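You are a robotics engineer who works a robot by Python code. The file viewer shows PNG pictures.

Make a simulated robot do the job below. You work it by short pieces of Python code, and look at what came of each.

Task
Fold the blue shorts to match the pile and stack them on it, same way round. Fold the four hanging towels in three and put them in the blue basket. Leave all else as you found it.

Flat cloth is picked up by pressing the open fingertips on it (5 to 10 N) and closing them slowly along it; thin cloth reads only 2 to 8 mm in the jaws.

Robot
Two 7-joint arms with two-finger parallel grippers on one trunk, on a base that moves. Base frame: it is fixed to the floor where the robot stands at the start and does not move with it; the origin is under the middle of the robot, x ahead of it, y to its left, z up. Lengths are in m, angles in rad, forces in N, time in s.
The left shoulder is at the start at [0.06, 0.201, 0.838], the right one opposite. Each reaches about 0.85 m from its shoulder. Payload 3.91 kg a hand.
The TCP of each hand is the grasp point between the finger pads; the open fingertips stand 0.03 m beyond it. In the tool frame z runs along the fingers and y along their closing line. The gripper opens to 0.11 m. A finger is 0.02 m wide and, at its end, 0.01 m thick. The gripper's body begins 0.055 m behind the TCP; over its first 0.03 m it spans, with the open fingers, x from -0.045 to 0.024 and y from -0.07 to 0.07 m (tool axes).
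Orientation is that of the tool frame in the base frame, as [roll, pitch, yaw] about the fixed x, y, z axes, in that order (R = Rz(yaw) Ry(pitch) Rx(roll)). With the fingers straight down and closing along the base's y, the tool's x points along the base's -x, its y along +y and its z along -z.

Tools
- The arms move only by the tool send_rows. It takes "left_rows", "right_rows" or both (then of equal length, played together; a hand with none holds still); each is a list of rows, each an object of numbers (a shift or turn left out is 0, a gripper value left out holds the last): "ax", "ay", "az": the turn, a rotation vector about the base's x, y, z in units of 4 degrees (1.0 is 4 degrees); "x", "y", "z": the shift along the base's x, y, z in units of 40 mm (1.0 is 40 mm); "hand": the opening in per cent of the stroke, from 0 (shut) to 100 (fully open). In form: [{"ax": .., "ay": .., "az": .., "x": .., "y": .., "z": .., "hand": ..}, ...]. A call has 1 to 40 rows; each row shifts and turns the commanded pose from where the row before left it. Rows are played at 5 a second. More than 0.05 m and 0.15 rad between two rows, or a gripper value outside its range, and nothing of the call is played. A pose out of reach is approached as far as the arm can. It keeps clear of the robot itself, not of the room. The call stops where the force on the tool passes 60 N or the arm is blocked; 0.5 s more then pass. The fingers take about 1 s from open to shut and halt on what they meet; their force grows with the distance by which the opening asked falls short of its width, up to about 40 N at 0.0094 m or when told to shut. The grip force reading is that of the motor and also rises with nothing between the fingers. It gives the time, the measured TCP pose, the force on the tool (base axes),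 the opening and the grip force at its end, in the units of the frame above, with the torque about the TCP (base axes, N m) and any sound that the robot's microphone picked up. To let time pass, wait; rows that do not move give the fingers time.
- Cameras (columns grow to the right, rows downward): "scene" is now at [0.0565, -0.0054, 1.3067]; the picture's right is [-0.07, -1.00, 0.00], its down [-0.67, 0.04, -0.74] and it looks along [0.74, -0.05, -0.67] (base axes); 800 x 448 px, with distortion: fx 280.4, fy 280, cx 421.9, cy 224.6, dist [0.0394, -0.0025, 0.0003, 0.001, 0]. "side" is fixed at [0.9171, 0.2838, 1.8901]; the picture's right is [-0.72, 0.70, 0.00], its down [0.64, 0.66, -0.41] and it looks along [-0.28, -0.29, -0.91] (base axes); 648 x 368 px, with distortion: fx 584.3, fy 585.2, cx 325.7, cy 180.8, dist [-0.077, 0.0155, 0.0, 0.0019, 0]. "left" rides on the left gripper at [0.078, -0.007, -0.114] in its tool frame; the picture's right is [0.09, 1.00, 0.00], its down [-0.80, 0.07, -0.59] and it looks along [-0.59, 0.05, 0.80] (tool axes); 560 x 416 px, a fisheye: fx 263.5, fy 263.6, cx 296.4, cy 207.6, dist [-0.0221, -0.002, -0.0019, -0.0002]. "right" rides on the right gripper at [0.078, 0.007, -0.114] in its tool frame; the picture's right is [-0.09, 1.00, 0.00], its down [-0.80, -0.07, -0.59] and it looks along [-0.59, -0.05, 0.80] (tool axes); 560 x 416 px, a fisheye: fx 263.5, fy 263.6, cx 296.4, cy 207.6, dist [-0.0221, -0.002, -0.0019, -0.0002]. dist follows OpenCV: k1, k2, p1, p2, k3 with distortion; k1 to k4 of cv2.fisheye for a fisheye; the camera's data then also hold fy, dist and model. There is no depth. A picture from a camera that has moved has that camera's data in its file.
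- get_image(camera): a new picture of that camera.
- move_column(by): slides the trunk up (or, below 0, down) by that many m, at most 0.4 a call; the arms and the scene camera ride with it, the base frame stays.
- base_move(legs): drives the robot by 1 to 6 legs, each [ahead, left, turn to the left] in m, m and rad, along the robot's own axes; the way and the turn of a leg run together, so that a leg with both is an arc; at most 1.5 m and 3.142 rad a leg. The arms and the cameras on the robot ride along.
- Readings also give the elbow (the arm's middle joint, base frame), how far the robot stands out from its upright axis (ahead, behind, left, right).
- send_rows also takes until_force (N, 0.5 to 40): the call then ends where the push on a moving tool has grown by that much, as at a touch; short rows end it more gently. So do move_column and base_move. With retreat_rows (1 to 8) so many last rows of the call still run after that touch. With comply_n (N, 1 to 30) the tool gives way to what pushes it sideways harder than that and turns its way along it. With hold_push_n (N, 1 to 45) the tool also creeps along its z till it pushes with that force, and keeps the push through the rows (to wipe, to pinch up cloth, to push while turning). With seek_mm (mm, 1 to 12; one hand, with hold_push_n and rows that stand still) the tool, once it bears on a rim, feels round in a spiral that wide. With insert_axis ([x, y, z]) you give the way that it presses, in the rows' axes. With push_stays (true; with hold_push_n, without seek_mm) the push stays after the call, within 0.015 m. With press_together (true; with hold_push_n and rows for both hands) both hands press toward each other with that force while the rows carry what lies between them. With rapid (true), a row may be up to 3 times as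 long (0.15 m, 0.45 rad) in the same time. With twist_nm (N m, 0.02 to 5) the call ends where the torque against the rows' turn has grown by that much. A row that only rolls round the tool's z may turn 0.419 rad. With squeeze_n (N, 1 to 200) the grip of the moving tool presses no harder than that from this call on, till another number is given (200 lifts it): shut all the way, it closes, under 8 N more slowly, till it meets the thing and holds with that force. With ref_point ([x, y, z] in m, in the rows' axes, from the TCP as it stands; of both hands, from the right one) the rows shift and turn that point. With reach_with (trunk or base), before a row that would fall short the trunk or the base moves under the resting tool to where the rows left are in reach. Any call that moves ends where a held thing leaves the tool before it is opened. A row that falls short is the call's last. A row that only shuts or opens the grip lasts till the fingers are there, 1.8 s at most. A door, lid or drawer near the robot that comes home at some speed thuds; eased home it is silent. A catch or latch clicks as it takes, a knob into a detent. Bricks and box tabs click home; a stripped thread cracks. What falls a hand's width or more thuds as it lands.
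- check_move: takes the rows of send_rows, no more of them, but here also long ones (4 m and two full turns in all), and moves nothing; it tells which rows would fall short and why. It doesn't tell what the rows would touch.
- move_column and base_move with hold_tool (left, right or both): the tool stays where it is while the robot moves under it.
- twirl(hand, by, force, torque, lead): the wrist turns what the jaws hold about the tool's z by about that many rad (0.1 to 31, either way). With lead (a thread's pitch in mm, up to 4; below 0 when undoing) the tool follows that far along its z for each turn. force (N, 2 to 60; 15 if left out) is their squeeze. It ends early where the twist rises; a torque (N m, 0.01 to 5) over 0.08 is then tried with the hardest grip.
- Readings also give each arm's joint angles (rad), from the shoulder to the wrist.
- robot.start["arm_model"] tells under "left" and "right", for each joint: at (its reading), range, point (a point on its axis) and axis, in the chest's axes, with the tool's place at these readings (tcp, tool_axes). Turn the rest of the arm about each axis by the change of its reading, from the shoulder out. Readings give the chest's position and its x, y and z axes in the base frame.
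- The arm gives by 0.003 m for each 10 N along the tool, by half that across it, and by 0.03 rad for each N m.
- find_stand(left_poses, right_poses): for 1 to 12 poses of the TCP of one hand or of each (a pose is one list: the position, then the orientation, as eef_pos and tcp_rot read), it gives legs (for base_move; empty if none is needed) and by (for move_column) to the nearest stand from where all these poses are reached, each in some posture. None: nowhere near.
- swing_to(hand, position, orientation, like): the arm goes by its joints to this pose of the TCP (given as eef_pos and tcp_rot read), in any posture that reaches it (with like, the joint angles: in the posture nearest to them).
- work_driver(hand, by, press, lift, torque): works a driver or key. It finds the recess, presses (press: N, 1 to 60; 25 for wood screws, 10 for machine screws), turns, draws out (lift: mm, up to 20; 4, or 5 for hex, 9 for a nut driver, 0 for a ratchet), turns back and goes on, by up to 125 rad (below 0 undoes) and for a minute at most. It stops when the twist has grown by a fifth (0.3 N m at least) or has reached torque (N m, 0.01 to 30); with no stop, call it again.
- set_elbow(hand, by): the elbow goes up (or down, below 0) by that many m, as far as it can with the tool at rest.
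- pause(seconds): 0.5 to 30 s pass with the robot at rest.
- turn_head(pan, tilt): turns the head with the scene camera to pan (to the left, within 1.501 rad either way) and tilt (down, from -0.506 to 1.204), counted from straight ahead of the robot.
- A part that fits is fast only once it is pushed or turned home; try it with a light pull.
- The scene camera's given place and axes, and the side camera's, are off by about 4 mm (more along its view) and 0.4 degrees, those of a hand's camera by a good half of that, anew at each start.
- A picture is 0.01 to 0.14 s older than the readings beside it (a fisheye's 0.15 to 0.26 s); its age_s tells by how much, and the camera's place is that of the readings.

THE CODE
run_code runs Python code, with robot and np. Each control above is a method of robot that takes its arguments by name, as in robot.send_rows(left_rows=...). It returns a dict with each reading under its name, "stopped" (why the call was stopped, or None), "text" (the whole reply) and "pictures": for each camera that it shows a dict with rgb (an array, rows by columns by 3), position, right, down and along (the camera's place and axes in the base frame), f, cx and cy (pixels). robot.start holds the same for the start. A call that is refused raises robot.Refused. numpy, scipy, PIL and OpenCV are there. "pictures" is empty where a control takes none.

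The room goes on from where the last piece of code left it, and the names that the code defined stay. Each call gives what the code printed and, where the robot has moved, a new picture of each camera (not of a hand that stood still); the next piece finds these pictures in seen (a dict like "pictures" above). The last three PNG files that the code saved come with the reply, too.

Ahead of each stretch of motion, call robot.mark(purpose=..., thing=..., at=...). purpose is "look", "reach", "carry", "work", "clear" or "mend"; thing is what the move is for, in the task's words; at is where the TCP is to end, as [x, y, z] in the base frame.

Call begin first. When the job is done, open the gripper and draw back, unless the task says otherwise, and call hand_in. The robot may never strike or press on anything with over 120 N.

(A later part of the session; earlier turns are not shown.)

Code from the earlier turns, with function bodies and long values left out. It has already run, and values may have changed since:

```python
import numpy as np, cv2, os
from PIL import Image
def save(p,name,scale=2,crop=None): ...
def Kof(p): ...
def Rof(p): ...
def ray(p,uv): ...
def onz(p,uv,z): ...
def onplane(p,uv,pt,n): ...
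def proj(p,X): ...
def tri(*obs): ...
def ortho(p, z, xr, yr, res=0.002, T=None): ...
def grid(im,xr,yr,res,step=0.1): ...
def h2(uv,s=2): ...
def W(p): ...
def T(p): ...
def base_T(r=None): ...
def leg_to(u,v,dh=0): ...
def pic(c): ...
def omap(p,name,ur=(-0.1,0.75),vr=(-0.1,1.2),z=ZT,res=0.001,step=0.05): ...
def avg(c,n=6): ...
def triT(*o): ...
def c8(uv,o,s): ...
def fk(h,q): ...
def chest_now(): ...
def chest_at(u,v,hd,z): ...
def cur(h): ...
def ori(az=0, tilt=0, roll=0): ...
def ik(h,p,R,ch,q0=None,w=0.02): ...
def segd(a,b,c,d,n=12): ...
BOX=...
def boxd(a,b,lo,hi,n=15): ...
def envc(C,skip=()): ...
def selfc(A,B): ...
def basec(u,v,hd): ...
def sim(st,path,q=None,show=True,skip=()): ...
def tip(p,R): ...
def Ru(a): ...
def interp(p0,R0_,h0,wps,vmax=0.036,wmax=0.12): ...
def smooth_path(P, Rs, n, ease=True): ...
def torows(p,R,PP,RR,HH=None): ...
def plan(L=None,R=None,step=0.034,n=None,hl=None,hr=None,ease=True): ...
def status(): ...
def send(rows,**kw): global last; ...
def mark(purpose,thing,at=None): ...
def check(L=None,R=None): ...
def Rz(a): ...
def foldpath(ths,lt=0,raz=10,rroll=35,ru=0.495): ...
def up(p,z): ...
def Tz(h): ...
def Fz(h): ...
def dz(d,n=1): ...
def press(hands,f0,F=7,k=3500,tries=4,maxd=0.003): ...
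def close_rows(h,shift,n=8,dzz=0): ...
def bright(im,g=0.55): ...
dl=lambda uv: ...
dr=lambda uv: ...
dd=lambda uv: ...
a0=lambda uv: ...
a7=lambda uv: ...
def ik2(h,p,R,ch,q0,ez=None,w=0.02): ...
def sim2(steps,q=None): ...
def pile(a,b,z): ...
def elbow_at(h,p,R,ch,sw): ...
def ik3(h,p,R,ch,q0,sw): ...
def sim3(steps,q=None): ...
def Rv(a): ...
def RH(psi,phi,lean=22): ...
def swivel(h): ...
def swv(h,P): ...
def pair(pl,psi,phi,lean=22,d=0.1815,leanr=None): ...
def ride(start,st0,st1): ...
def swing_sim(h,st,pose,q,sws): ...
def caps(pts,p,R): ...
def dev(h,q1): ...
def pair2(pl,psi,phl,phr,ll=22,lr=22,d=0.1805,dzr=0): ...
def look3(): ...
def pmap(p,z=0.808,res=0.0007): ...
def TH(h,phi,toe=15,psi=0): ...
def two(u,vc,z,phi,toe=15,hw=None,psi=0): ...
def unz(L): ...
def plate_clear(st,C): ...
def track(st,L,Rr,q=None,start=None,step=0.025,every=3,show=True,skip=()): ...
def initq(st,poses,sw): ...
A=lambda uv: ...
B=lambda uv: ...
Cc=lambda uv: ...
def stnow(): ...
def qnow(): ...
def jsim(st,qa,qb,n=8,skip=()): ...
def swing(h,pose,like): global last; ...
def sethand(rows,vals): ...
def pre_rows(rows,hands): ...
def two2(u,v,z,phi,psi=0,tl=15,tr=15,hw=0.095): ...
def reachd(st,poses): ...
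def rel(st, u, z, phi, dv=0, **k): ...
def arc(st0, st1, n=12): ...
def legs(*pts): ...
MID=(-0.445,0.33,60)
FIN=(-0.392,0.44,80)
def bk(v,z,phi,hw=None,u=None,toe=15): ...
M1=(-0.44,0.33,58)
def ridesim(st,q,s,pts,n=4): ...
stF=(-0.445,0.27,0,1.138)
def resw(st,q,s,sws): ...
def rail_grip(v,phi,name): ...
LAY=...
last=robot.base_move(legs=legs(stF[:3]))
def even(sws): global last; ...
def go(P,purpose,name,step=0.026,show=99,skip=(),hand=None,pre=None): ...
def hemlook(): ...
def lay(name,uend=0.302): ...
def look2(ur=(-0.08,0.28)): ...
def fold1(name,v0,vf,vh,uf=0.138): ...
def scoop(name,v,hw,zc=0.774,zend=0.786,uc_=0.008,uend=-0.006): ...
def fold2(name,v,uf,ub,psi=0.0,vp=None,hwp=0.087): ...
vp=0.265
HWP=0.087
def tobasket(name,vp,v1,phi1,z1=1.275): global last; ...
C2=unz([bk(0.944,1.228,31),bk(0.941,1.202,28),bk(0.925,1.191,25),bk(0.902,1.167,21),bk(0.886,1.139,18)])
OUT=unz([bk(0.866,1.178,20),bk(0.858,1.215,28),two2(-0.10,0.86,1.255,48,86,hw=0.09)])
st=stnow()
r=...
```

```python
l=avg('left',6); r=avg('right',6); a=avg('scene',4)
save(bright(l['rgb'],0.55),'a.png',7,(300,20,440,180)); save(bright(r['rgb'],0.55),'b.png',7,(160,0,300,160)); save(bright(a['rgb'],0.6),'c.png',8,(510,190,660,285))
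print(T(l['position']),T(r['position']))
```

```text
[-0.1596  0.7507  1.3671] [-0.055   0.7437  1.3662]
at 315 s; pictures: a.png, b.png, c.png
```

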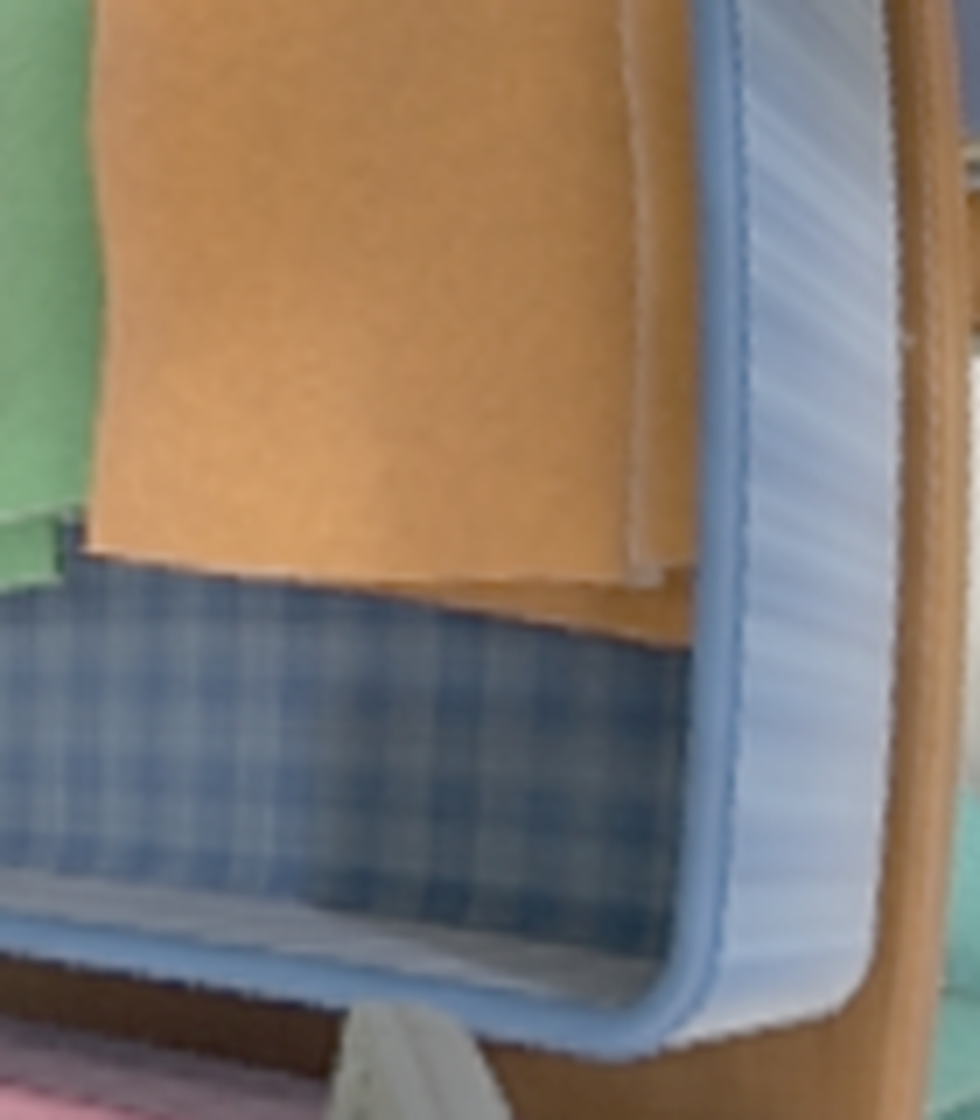

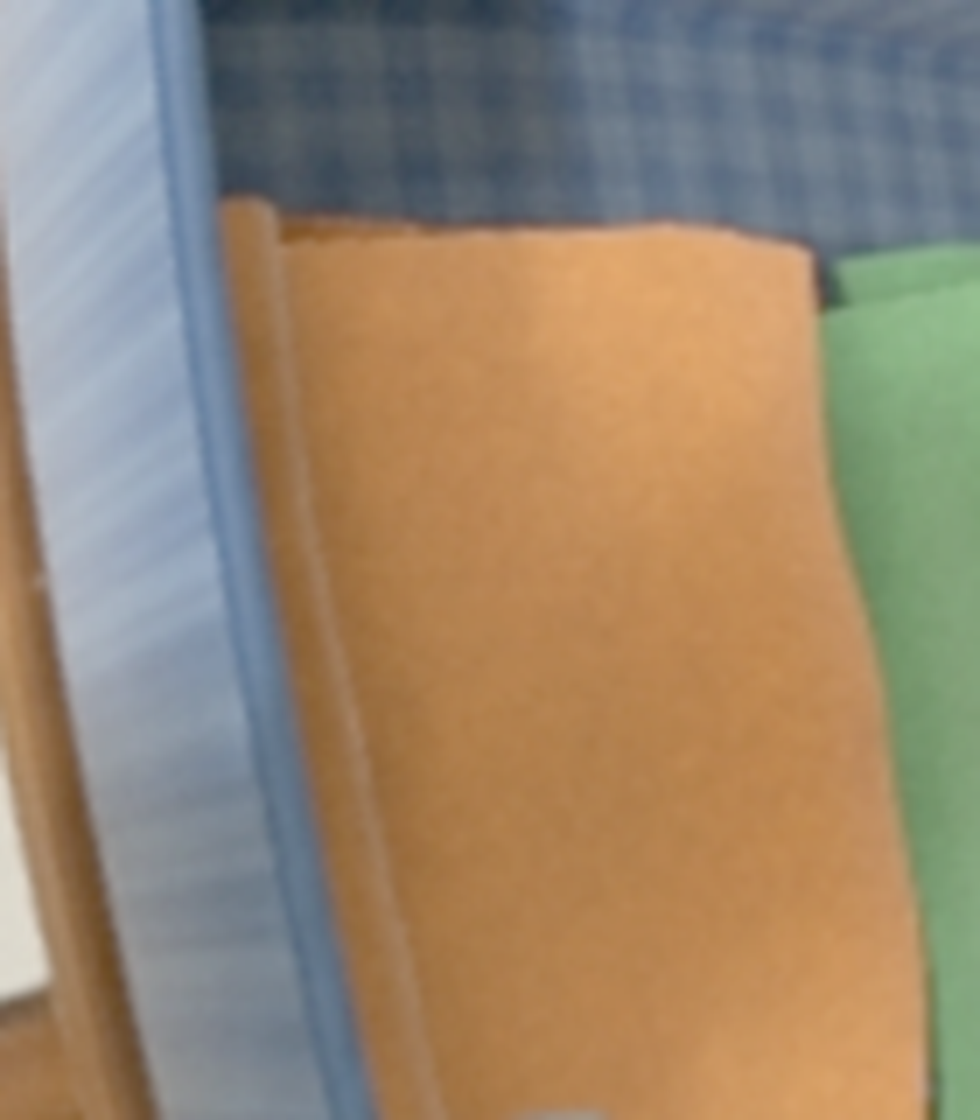

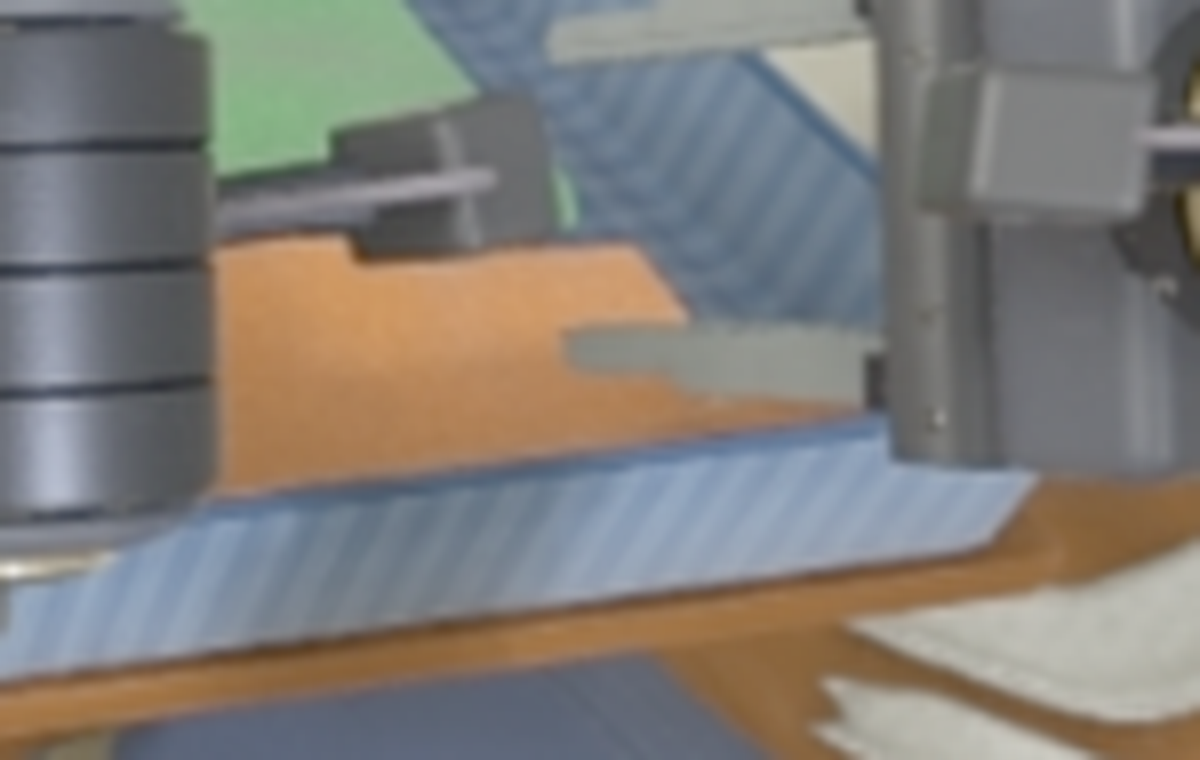

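```python
print('near fold corner',triT((l,c8((645,587),(300,20),7)),(r,c8((262,200),(160,0),7))))
print('far corner',triT((l,c8((82,551),(300,20),7)),(r,c8((810,247),(160,0),7))))
print('green near corner',triT((l,c8((55,580),(300,20),7)),(r,c8((838,262),(160,0),7))))
```

```text
near fold corner (array([-0.1377,  0.8577,  1.1499]), [0.0012, 0.0012])
far corner (array([-0.133,  0.96 ,  1.144]), [0.0002, 0.0002])
green near corner (array([-0.1362,  0.9822,  1.1274]), [0.0005, 0.0005])
at 315 s; pictures: none, as the robot has not moved
```

```python
PAT=unz([bk(0.872,1.215,12,hw=0.08,toe=18),bk(0.868,1.165,0,hw=0.08,toe=18)])
PAT2=unz([bk(0.860,1.133,-3,hw=0.08,toe=18)])
st=stnow(); q,s=track(st,*PAT,every=3); track(st,*PAT2,q,s); r=check(PAT[0]+PAT2[0],PAT[1]+PAT2[1])
if 'every row' in r['text']:
    mark('mend','orange towel',PAT2[0][-1][0])
    send(sethand(plan(*PAT,step=0.026),[(0,55),(0.6,2),(1,2)]))
    send(plan(*PAT2,n=4,ease=False),until_force=4); status()
```

```text
l e0.000 q[-0.4  0.8  1.   1.3  1.8 -1.4 -0.1] sw54 elz1.39 (0.076, 'sh', 'whitecloths') | r e0.000 q[ 1.5  0.6  1.9  1.5  2.5 -1.2 -1.6] sw76 elz1.34 (0.074, 'fing', 'bN') | (0.045, 'cam', 'cam')
l e0.000 q[-0.5  1.   1.   1.1  1.9 -1.5 -0.2] sw61 elz1.37 (0.066, 'fing', 'bN') | r e0.000 q[ 1.2  0.6  1.6  1.3  2.4 -1.5 -1.6] sw77 elz1.33 (0.065, 'fing', 'bN') | (0.044, 'cam', 'cam')
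l e0.000 q[-0.5  1.   1.1  0.9  2.  -1.5 -0.2] sw67 elz1.34 (0.05, 'fing', 'bN') | r e0.000 q[ 1.   0.7  1.5  1.1  2.4 -1.8 -1.7] sw78 elz1.32 (0.051, 'fing', 'bN') | (0.047, 'cam', 'cam')
l e0.000 q[-0.4  1.1  1.1  0.9  2.1 -1.5 -0.2] sw72 elz1.31 (0.02, 'fing', 'bN') | r e0.000 q[ 0.9  0.8  1.3  1.   2.3 -1.9 -1.6] sw76 elz1.30 (0.02, 'fing', 'bN') | (0.047, 'cam', 'cam')
   WORST env (0.02, 'fing', 'bN', 'left') self (0.044, 'cam', 'cam') plate 0.303 err 0.000 joint margin 0.13
l e0.000 q[-0.4  1.2  1.1  1.   2.1 -1.5 -0.2] sw72 elz1.30 (0.012, 'fing', 'bN') | r e0.000 q[ 0.9  0.8  1.3  1.1  2.3 -1.8 -1.6] sw75 elz1.29 (0.012, 'fing', 'bN') | (0.047, 'cam', 'cam')
   WORST env (0.012, 'fing', 'bN', 'left') self (0.047, 'cam', 'cam') plate 0.297 err 0.000 joint margin 0.14
every row is in reach
t=319.9 stopped=None base=[-0.387  0.446 79.934] chestz=1.137
 left tip=[-0.0936  0.8601  1.1331] dir=[ 0.31 -0.05 -0.95] F=[-1.  -0.3  0.5] open=0.0022 grip=0.0 q=[-0.36  1.17  1.1   1.    2.15 -1.46 -0.17] elbow=[-0.47  0.81  1.3 ] env=(0.013, 'fing', 'bN')
 right tip=[0.0659 0.86   1.1337] dir=[-0.31 -0.05 -0.95] F=[0.2 1.4 0.1] open=0.0014 grip=0.0 q=[ 0.92  0.78  1.29  1.09  2.36 -1.83 -1.61] elbow=[0.1  0.56 1.3 ] env=(0.012, 'fing', 'bN')
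 self=(0.047, 'cam', 'cam') ["left joints allow a turn about the tool's z of: [2.793, -3.491]", "right joints allow a turn about the tool's z of: [4.887, -1.396]"]
at 320 s; pictures: scene, right, left, side
```

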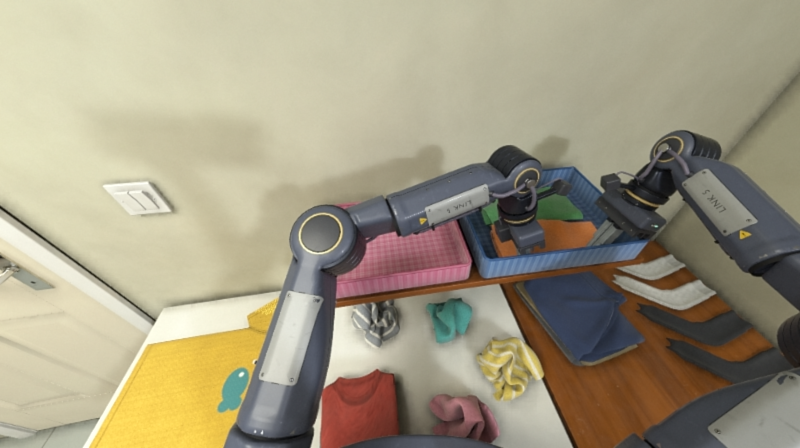

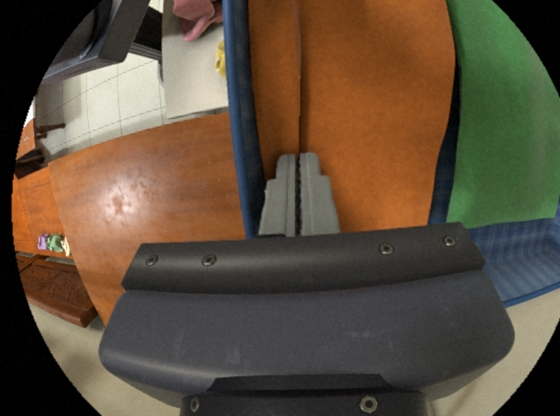

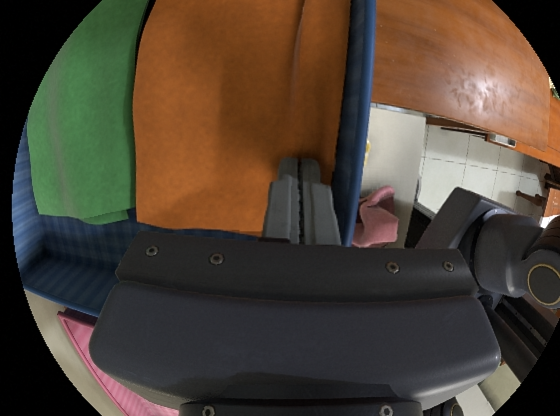

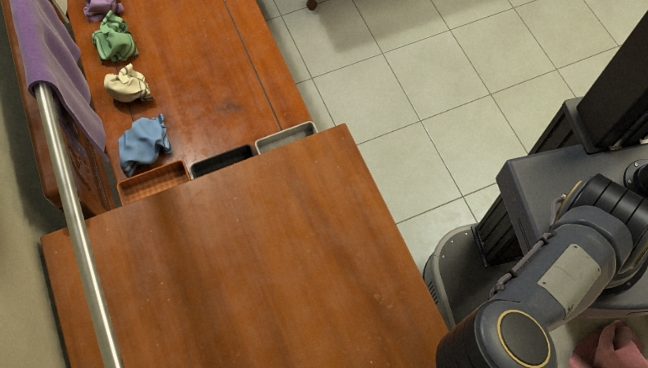

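```python
l=avg('left',8); r=avg('right',8)
def enh(im):
    g=im.astype(float); lo,hi=np.percentile(g,1),np.percentile(g,99.5); return (255*np.clip((g-lo)/(hi-lo),0,1)**0.6).astype(np.uint8)
save(enh(l['rgb'][0:250,110:390]),'a.png',4.5); save(enh(r['rgb'][0:250,220:480]),'b.png',4.5)
Image.fromarray(enh(np.hstack([omap(l,None,(-0.17,0.15),(0.81,1.02),z=1.132,res=0.0003,step=0.02),omap(r,None,(-0.17,0.15),(0.81,1.02),z=1.132,res=0.0003,step=0.02)]))).save('c.png')
```

```text
at 320 s; pictures: a.png, b.png, c.png
```

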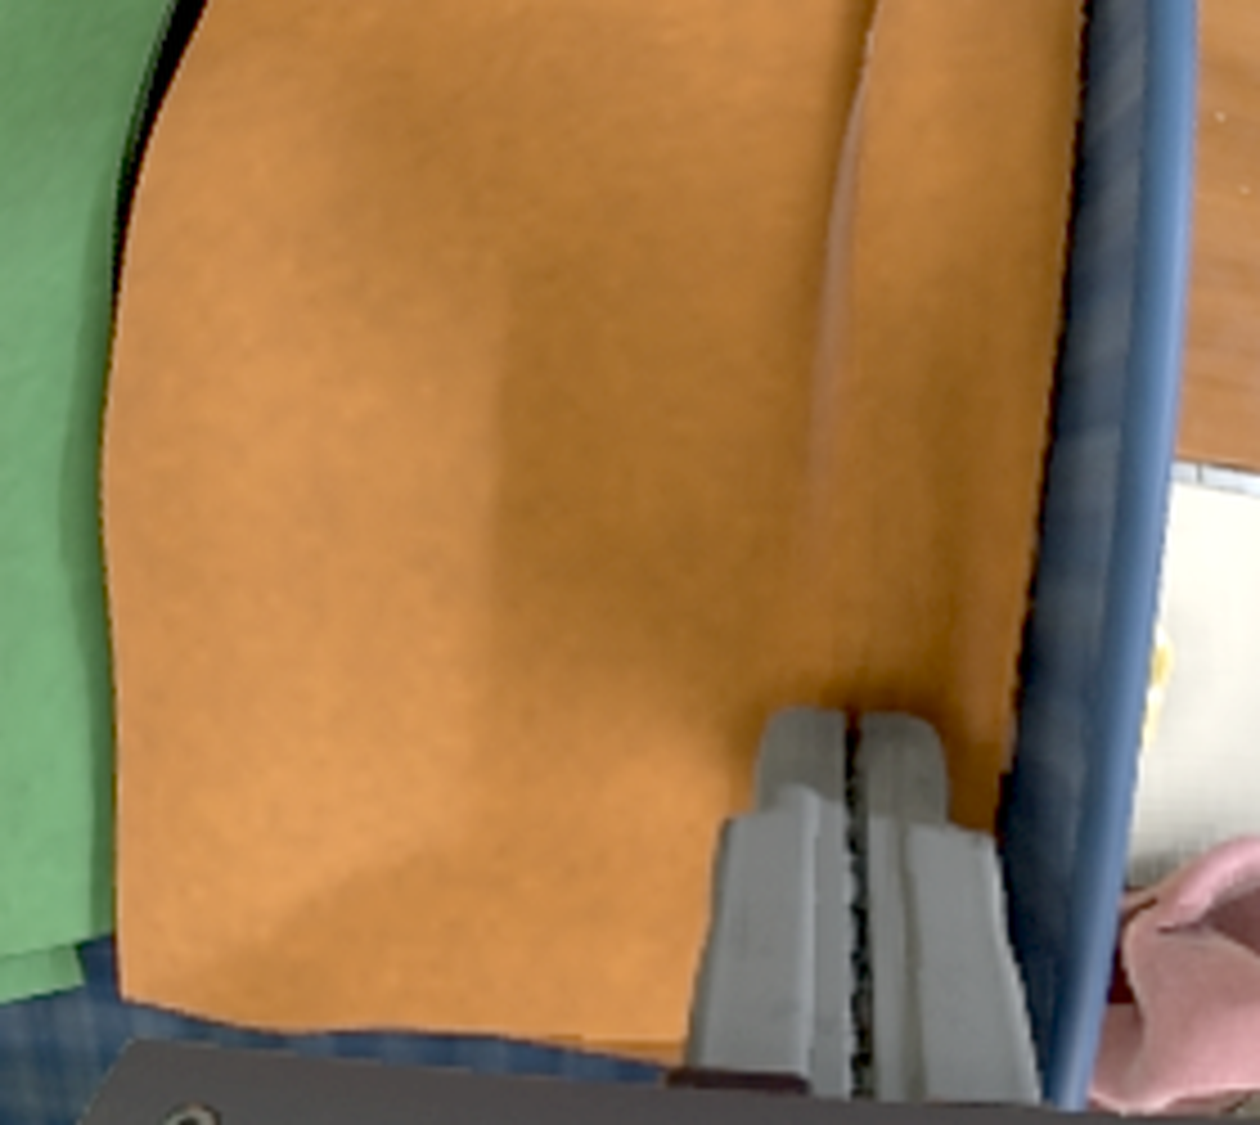

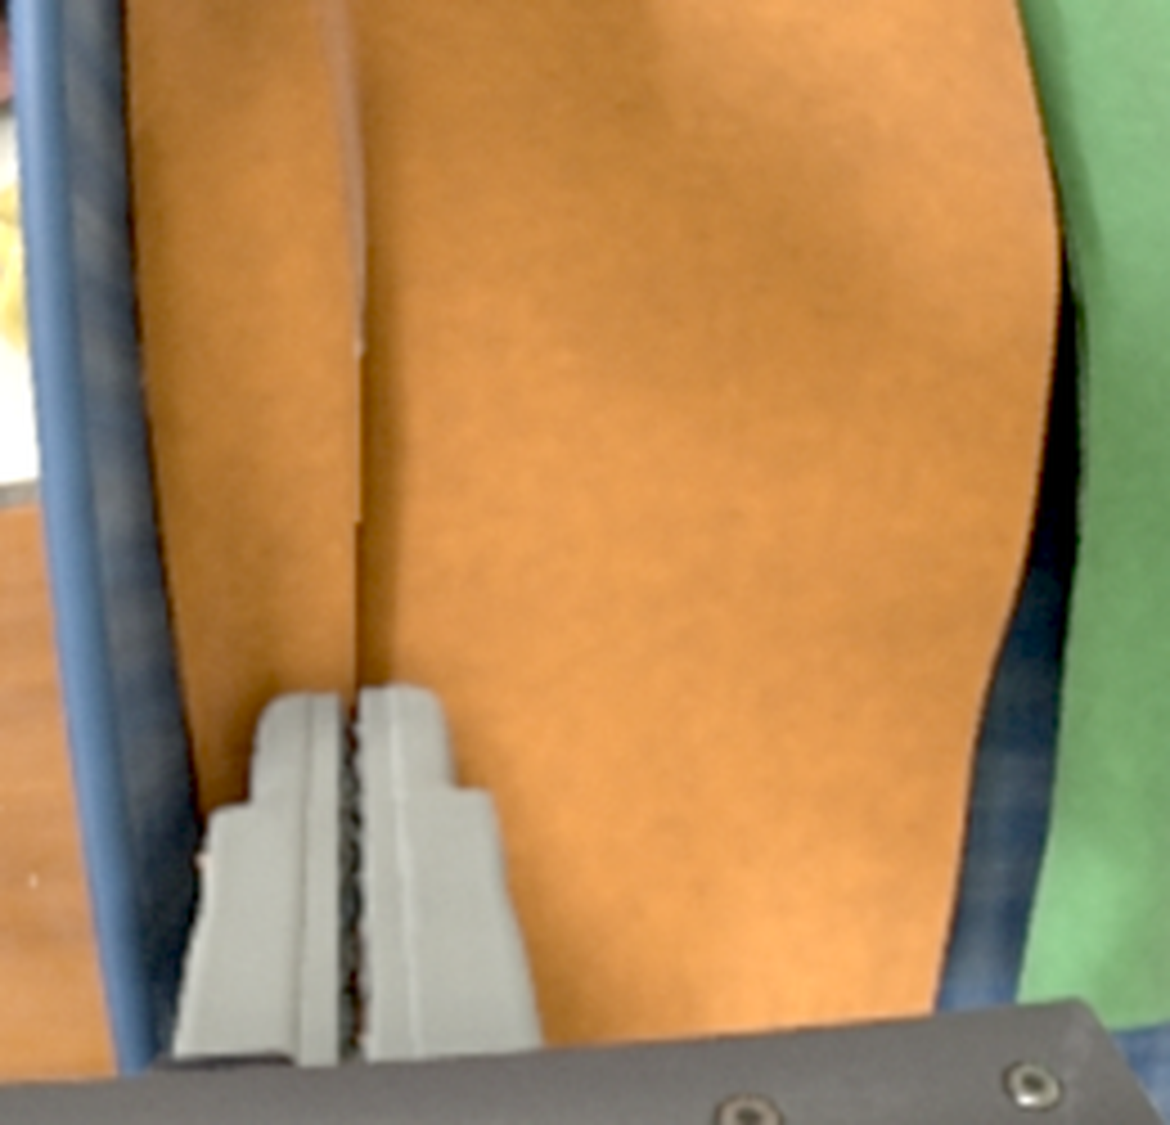

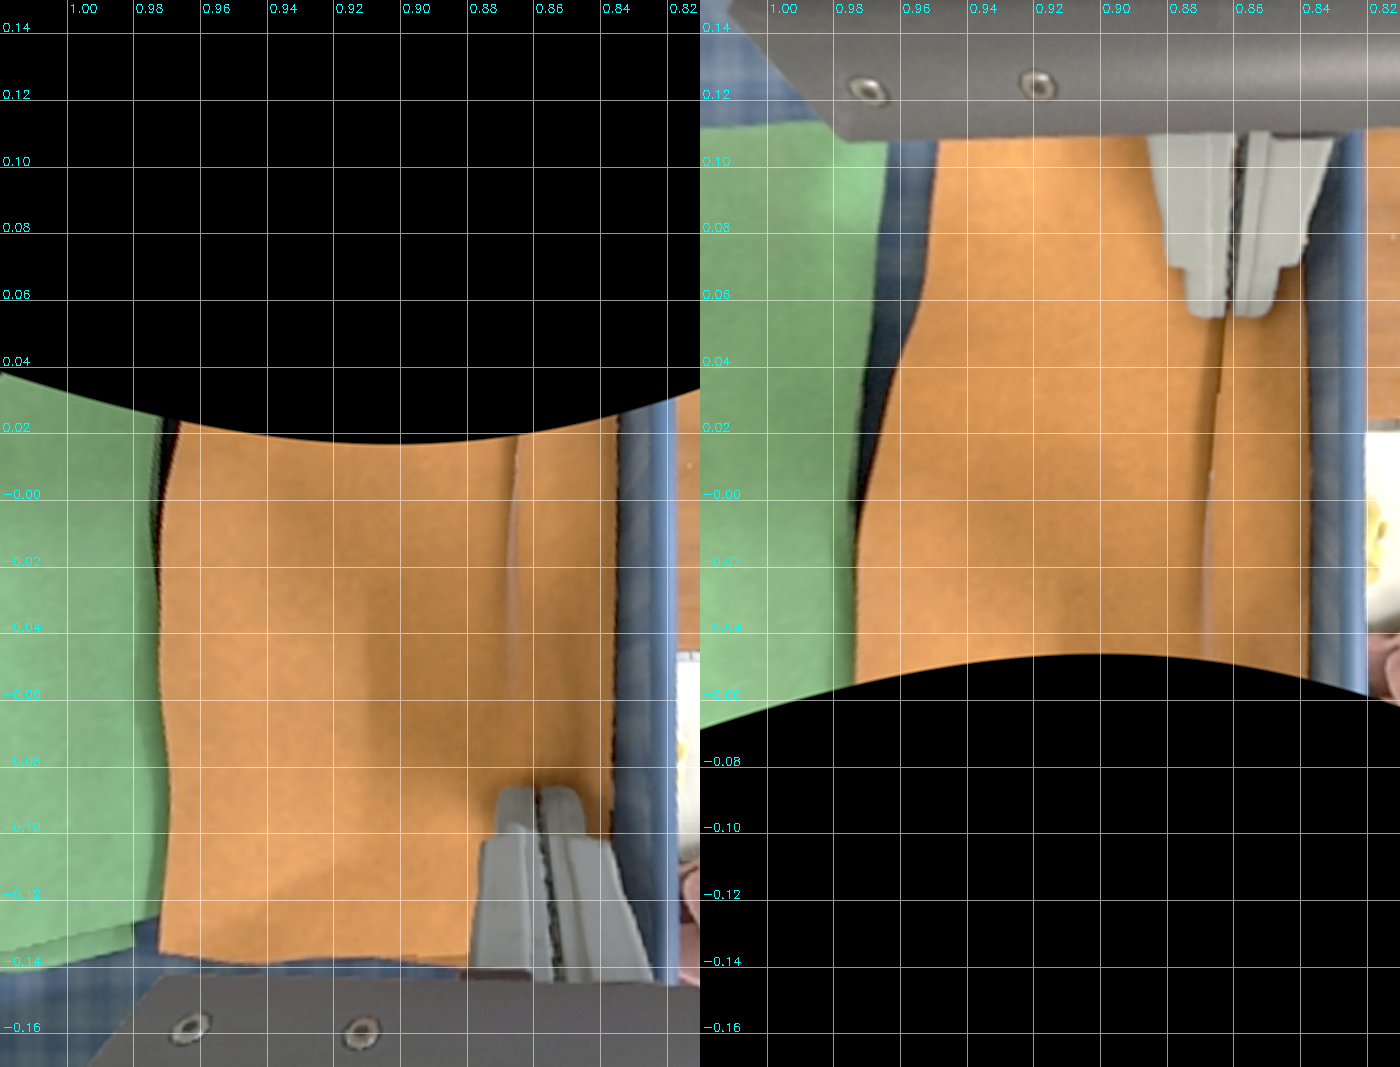

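```python
OUT=unz([bk(0.864,1.19,2,hw=0.08,toe=18),two2(-0.07,0.865,1.24,30,88,16,16,hw=0.086),two2(-0.20,0.88,1.26,52,84,hw=0.09)])
go(OUT,'clear','orange towel',step=0.03,hand=[(0,2),(0.3,2),(0.9,55),(1,55)],show=4)
l=avg('left',3); r=avg('right',3); a=avg('scene',3); save(bright(a['rgb'],0.6),'c.png',6,(440,150,660,285))
vpu=-0.013; SP=(-0.318,vpu,0)
st=stnow(); q0=qnow(); s0={h:cur(h) for h in ('left','right')}
for pts in ([M1,SP],[(-0.43,0.31,58),(-0.37,0.06,8),SP]):
    stP,sA=ridesim(st,q0,s0,pts)
A2=unz([two(0.24,vpu-0.06,1.11,58,hw=0.09),two(0.32,vpu-0.01,1.03,105,hw=0.09),two(0.402,vpu,1.087,145,hw=0.09)])
q,s=track(stP,*A2,q0,sA,every=4)
q,s=track(stP,*unz([two(0.437,vpu,1.138,145,hw=0.09)]),q,s,every=9,skip=('towels',))
q,s=track(stP,*unz([two(0.365,vpu,1.16,112,hw=0.093),two(0.265,vpu,1.19,76)]),q,s,every=4,skip=('towels',))
stt,s3=ridesim(stP,q,s,[stF[:3]])
track(stF,*LAY,q,s3,every=7);
```

```text
l e0.000 q[-0.4  1.1  1.1  0.9  2.1 -1.5 -0.2] sw69 elz1.33 (0.032, 'fing', 'bN') | r e0.000 q[ 0.9  0.7  1.3  1.   2.4 -1.9 -1.6] sw75 elz1.32 (0.031, 'fing', 'bN') | (0.046, 'cam', 'cam')
l e0.000 q[-0.4  0.9  1.1  1.2  2.  -1.5 -0.1] sw60 elz1.37 (0.06, 'fing', 'bN') | r e0.000 q[ 1.2  0.6  1.6  1.3  2.5 -1.5 -1.6] sw73 elz1.34 (0.057, 'fing', 'bN') | (0.048, 'cam', 'cam')
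l e0.000 q[-0.3  0.7  1.1  1.5  1.8 -1.3 -0.1] sw52 elz1.40 (0.072, 'fing', 'bL') | r e0.000 q[ 1.5  0.6  1.9  1.6  2.5 -1.2 -1.5] sw73 elz1.35 (0.075, 'fing', 'bN') | (0.052, 'cam', 'cam')
l e0.000 q[ 0.1  0.3  1.2  1.9  1.8 -1.  -0.1] sw39 elz1.43 (0.075, 'sh', 'whitecloths') | r e0.000 q[ 1.7  0.5  2.2  2.   2.3 -0.7 -1.1] sw62 elz1.37 (0.086, 'fing', 'bN') | (0.05, 'cam', 'cam')
   WORST env (0.014, 'fing', 'bN', 'left') self (0.046, 'cam', 'cam') plate 0.298 err 0.000 joint margin 0.13
every row is in reach
t=323.9 stopped=None base=[-0.387  0.446 79.934] chestz=1.137
 left tip=[-0.2893  0.8898  1.2607] dir=[ 0.33  0.73 -0.6 ] F=[-0.8  2.4 -2.3] open=0.0608 grip=0.0 q=[ 0.11  0.35  1.2   1.89  1.78 -1.05 -0.09] elbow=[-0.68  0.67  1.43] env=(0.075, 'sh', 'whitecloths')
 right tip=[-0.1108  0.8708  1.2598] dir=[-0.18  0.78 -0.59] F=[-1.1  0.4 -1.4] open=0.0608 grip=0.0 q=[ 1.78  0.44  2.25  1.98  2.31 -0.73 -1.12] elbow=[0.05 0.4  1.38] env=(0.086, 'fing', 'bN')
 self=(0.049, 'cam', 'cam') ["left joints allow a turn about the tool's z of: [2.793, -3.142]", "right joints allow a turn about the tool's z of: [4.363, -2.094]"]
   ride worst (0.074, 'sh', 'whitecloths', 'left') base [0.014 0.022 0.003] tips [array([ 0.136, -0.032,  1.261]), array([ 0.148, -0.211,  1.26 ])]
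   ride worst (0.074, 'sh', 'whitecloths', 'left') base [0.053 0.019 0.038] tips [array([ 0.136, -0.032,  1.261]), array([ 0.148, -0.211,  1.26 ])]
l e0.000 q[ 0.2  0.5  1.1  2.   1.5 -0.9  0.1] sw43 elz1.41 (0.236, 'fing', 'towels') | r e0.000 q[ 1.6  0.2  1.8  2.1  2.3 -0.3 -1.1] sw38 elz1.43 (0.228, 'fing', 'towels') | (0.049, 'cam', 'cam')
l e0.000 q[ 0.3  0.6  1.   2.   1.1 -0.8  0.2] sw49 elz1.37 (0.186, 'fing', 'towels') | r e0.000 q[ 0.9  0.6  1.3  2.1  1.1 -0.5 -0.1] sw54 elz1.35 (0.183, 'fing', 'towels') | (0.048, 'cam', 'cam')
l e0.000 q[ 0.4  0.9  0.9  2.1  0.4 -1.   0.5] sw59 elz1.29 (0.153, 'fing', 'towels') | r e0.000 q[ 0.9  1.1  1.2  2.1  0.3 -0.9  0.1] sw75 elz1.21 (0.152, 'fing', 'towels') | (0.049, 'cam', 'cam')
l e0.000 q[ 0.5  1.2  0.8  2.  -0.3 -1.2  0.6] sw64 elz1.19 (0.14, 'fing', 'towels') | r e0.000 q[ 0.9  1.5  1.1  2.  -0.4 -0.9  0.2] sw89 elz1.08 (0.14, 'fing', 'towels') | (0.049, 'cam', 'cam')
l e0.000 q[ 0.5  1.4  0.7  1.8 -0.8 -1.3  0.7] sw65 elz1.14 (0.119, 'fing', 'towels') | r e0.000 q[ 0.8  1.7  1.   1.8 -1.  -0.9  0.4] sw95 elz1.02 (0.118, 'fing', 'towels') | (0.05, 'cam', 'cam')
l e0.000 q[ 0.5  1.5  0.6  1.4 -1.  -1.4  0.9] sw63 elz1.10 (0.081, 'fing', 'towels') | r e0.000 q[ 0.7  1.7  1.   1.4 -1.4 -1.1  0.8] sw92 elz1.01 (0.081, 'fing', 'towels') | (0.05, 'cam', 'cam')
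l e0.000 q[ 0.3  1.6  0.6  0.9 -1.2 -1.5  1.1] sw61 elz1.08 (0.027, 'fing', 'towels') | r e0.000 q[ 0.5  1.8  1.   0.9 -1.6 -1.3  1. ] sw87 elz1.02 (0.027, 'fing', 'towels') | (0.05, 'cam', 'cam')
   WORST env (0.027, 'fing', 'towels', 'left') self (0.048, 'cam', 'cam') plate 0.163 err 0.000 joint margin 0.28
l e0.000 q[ 0.3  1.6  0.6  0.8 -1.2 -1.4  1.2] sw60 elz1.10 (0.235, 'body', 'wallB') | r e0.000 q[ 0.4  1.7  1.   0.8 -1.6 -1.2  1.1] sw86 elz1.05 (0.235, 'body', 'wallB') | (0.05, 'cam', 'cam')
   WORST env (0.235, 'body', 'wallB', 'left') self (0.05, 'cam', 'cam') plate 0.192 err 0.000 joint margin 0.29
l e0.000 q[ 0.4  1.3  0.7  1.4 -0.9 -1.3  0.9] sw61 elz1.17 (0.274, 'fing', 'wallB') | r e0.000 q[ 0.6  1.6  1.1  1.4 -1.2 -1.   0.7] sw90 elz1.07 (0.274, 'fing', 'wallB') | (0.053, 'cam', 'cam')
l e0.000 q[ 0.5  1.1  0.8  1.8 -0.6 -1.1  0.8] sw59 elz1.23 (0.316, 'fing', 'wallB') | r e0.000 q[ 0.7  1.4  1.1  1.8 -0.6 -0.9  0.4] sw86 elz1.13 (0.316, 'fing', 'wallB') | (0.056, 'cam', 'cam')
l e0.000 q[ 0.5  0.8  0.8  2.  -0.1 -1.   0.7] sw52 elz1.32 (0.362, 'fing', 'wallB') | r e0.000 q[ 0.7  1.1  1.2  2.  -0.  -0.9  0.3] sw75 elz1.22 (0.362, 'fing', 'wallB') | (0.06, 'cam', 'cam')
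l e0.000 q[ 0.5  0.5  0.9  2.1  0.4 -0.6  0.6] sw40 elz1.40 (0.379, 'sh', 'whitecloths') | r e0.000 q[ 0.7  0.7  1.3  2.1  0.6 -0.8  0.2] sw62 elz1.32 (0.412, 'fing', 'wallB') | (0.063, 'cam', 'cam')
   WORST env (0.246, 'fing', 'wallB', 'left') self (0.051, 'cam', 'cam') plate 0.203 err 0.000 joint margin 0.38
   ride worst (0.132, 'sh', 'whitecloths', 'left') base [0.053 0.126 0.038] tips [array([0.138, 0.367, 1.19 ]), array([0.138, 0.174, 1.19 ])]
l e0.000 q[ 0.4  0.1  0.8  2.1  1.8 -0.3 -0.3] sw29 elz1.45 (0.132, 'sh', 'whitecloths') | r e0.000 q[ 0.8  0.5  1.5  2.1  1.5 -0.7 -0.2] sw52 elz1.39 (0.351, 'fing', 'towels') | (0.063, 'cam', 'cam')
l e0.000 q[ 0.5  0.2  1.   1.9  2.7 -0.9 -1. ] sw33 elz1.44 (0.132, 'sh', 'whitecloths') | r e0.000 q[ 0.8  0.6  1.6  1.9  2.2 -1.2 -0.6] sw63 elz1.36 (0.389, 'sh', 'whitecloths') | (0.063, 'cam', 'cam')
l e0.000 q[ 0.3  0.6  0.8  1.6  2.4 -1.  -0.9] sw47 elz1.37 (0.132, 'sh', 'whitecloths') | r e0.000 q[ 0.5  0.9  1.2  1.6  2.  -1.2 -0.7] sw71 elz1.29 (0.286, 'body', 'towels') | (0.063, 'cam', 'cam')
l e0.000 q[ 0.2  1.1  0.7  1.1  2.2 -0.9 -1.1] sw53 elz1.26 (0.132, 'sh', 'whitecloths') | r e0.000 q[ 0.3  1.3  1.1  1.1  1.8 -1.1 -1. ] sw76 elz1.20 (0.145, 'body', 'towels') | (0.063, 'cam', 'cam')
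l e0.000 q[ 0.2  1.2  0.5  1.2  2.1 -0.5 -1. ] sw48 elz1.23 (0.132, 'sh', 'whitecloths') | r e0.000 q[ 0.4  1.4  1.   1.2  1.6 -0.8 -0.9] sw74 elz1.16 (0.171, 'body', 'towels') | (0.063, 'cam', 'cam')
l e0.000 q[-0.5  1.4 -0.7  1.8  2.8  0.9 -0.9] sw-23 elz1.24 (0.111, 'fore', 'whitecloths') | r e0.000 q[ 0.8  1.6  0.9  1.8  0.2 -0.8 -0. ] sw89 elz1.04 (0.326, 'cam', 'whitecloths') | (0.063, 'cam', 'cam')
   WORST env (0.111, 'fore', 'whitecloths', 'left') self (0.063, 'cam', 'cam') plate 0.166 err 0.000 joint margin 0.02
at 324 s; pictures: scene, right, left, side, c.png
```

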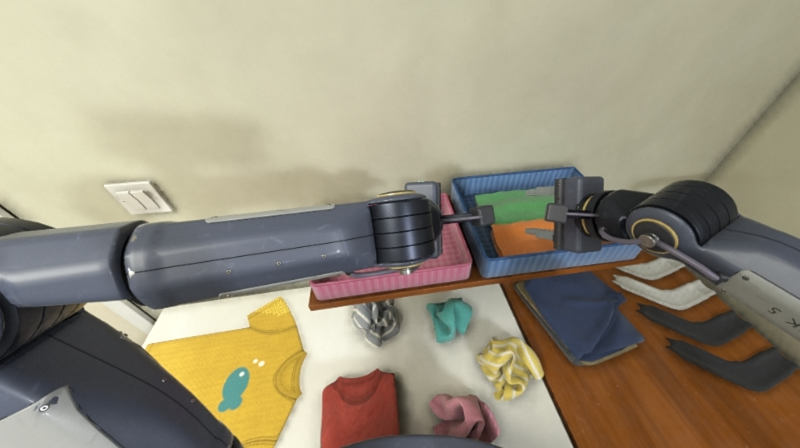

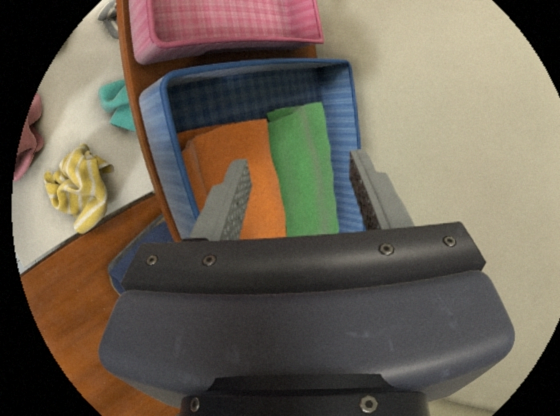

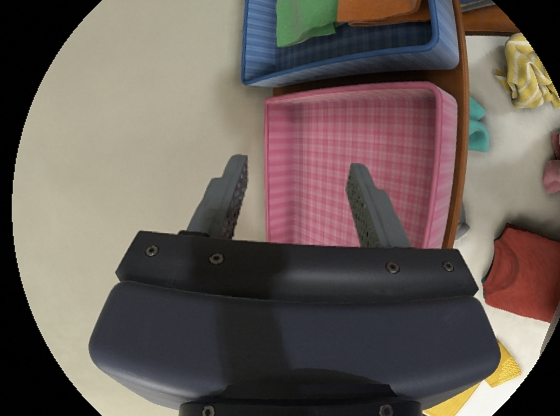

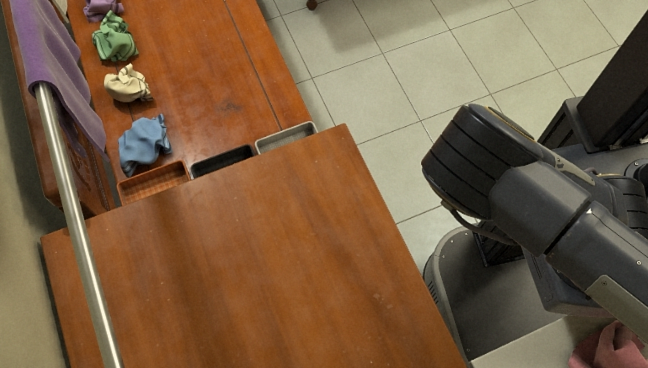

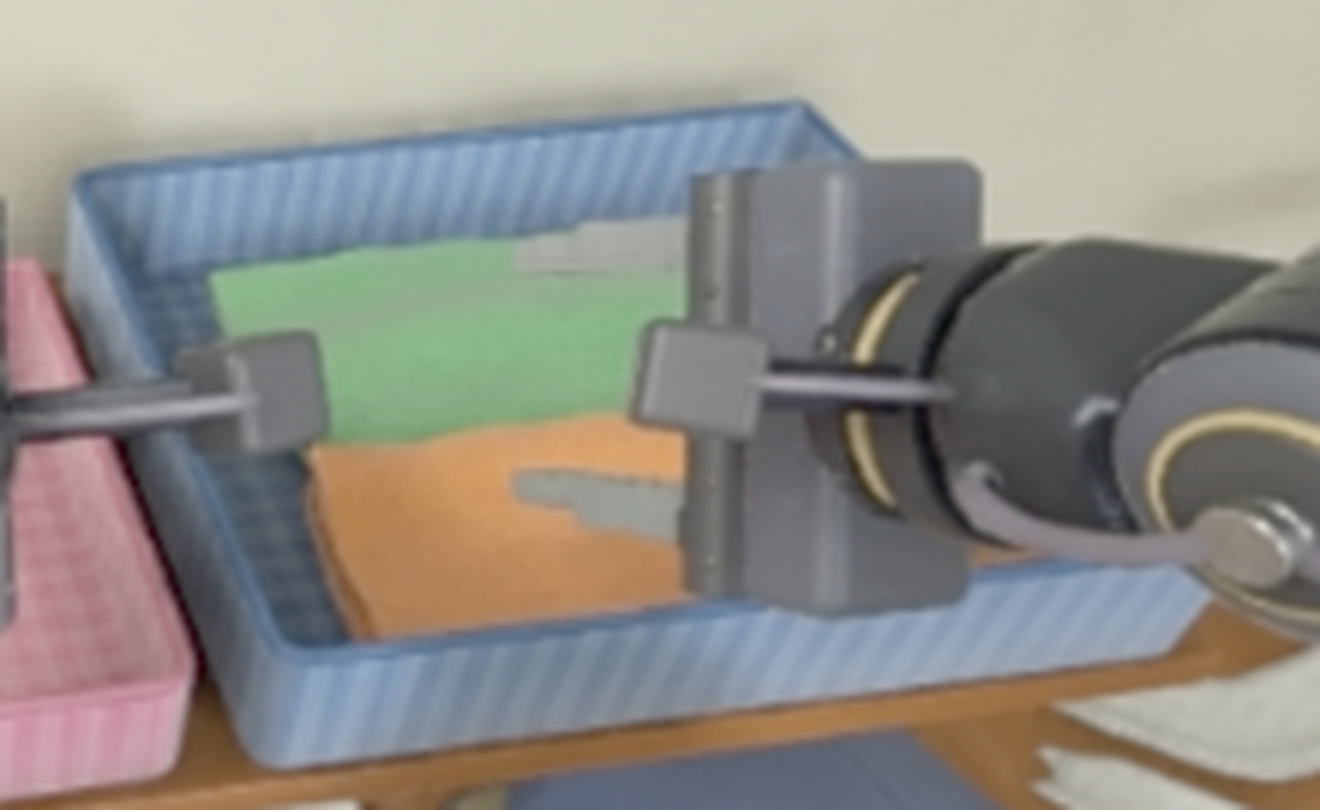

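```python
l=avg('left',8); r=avg('right',8)
save(enh(l['rgb'][0:70,270:450]),'a.png',9); save(enh(r['rgb'][90:245,160:350]),'b.png',6)
```

```text
at 324 s; pictures: a.png, b.png
```

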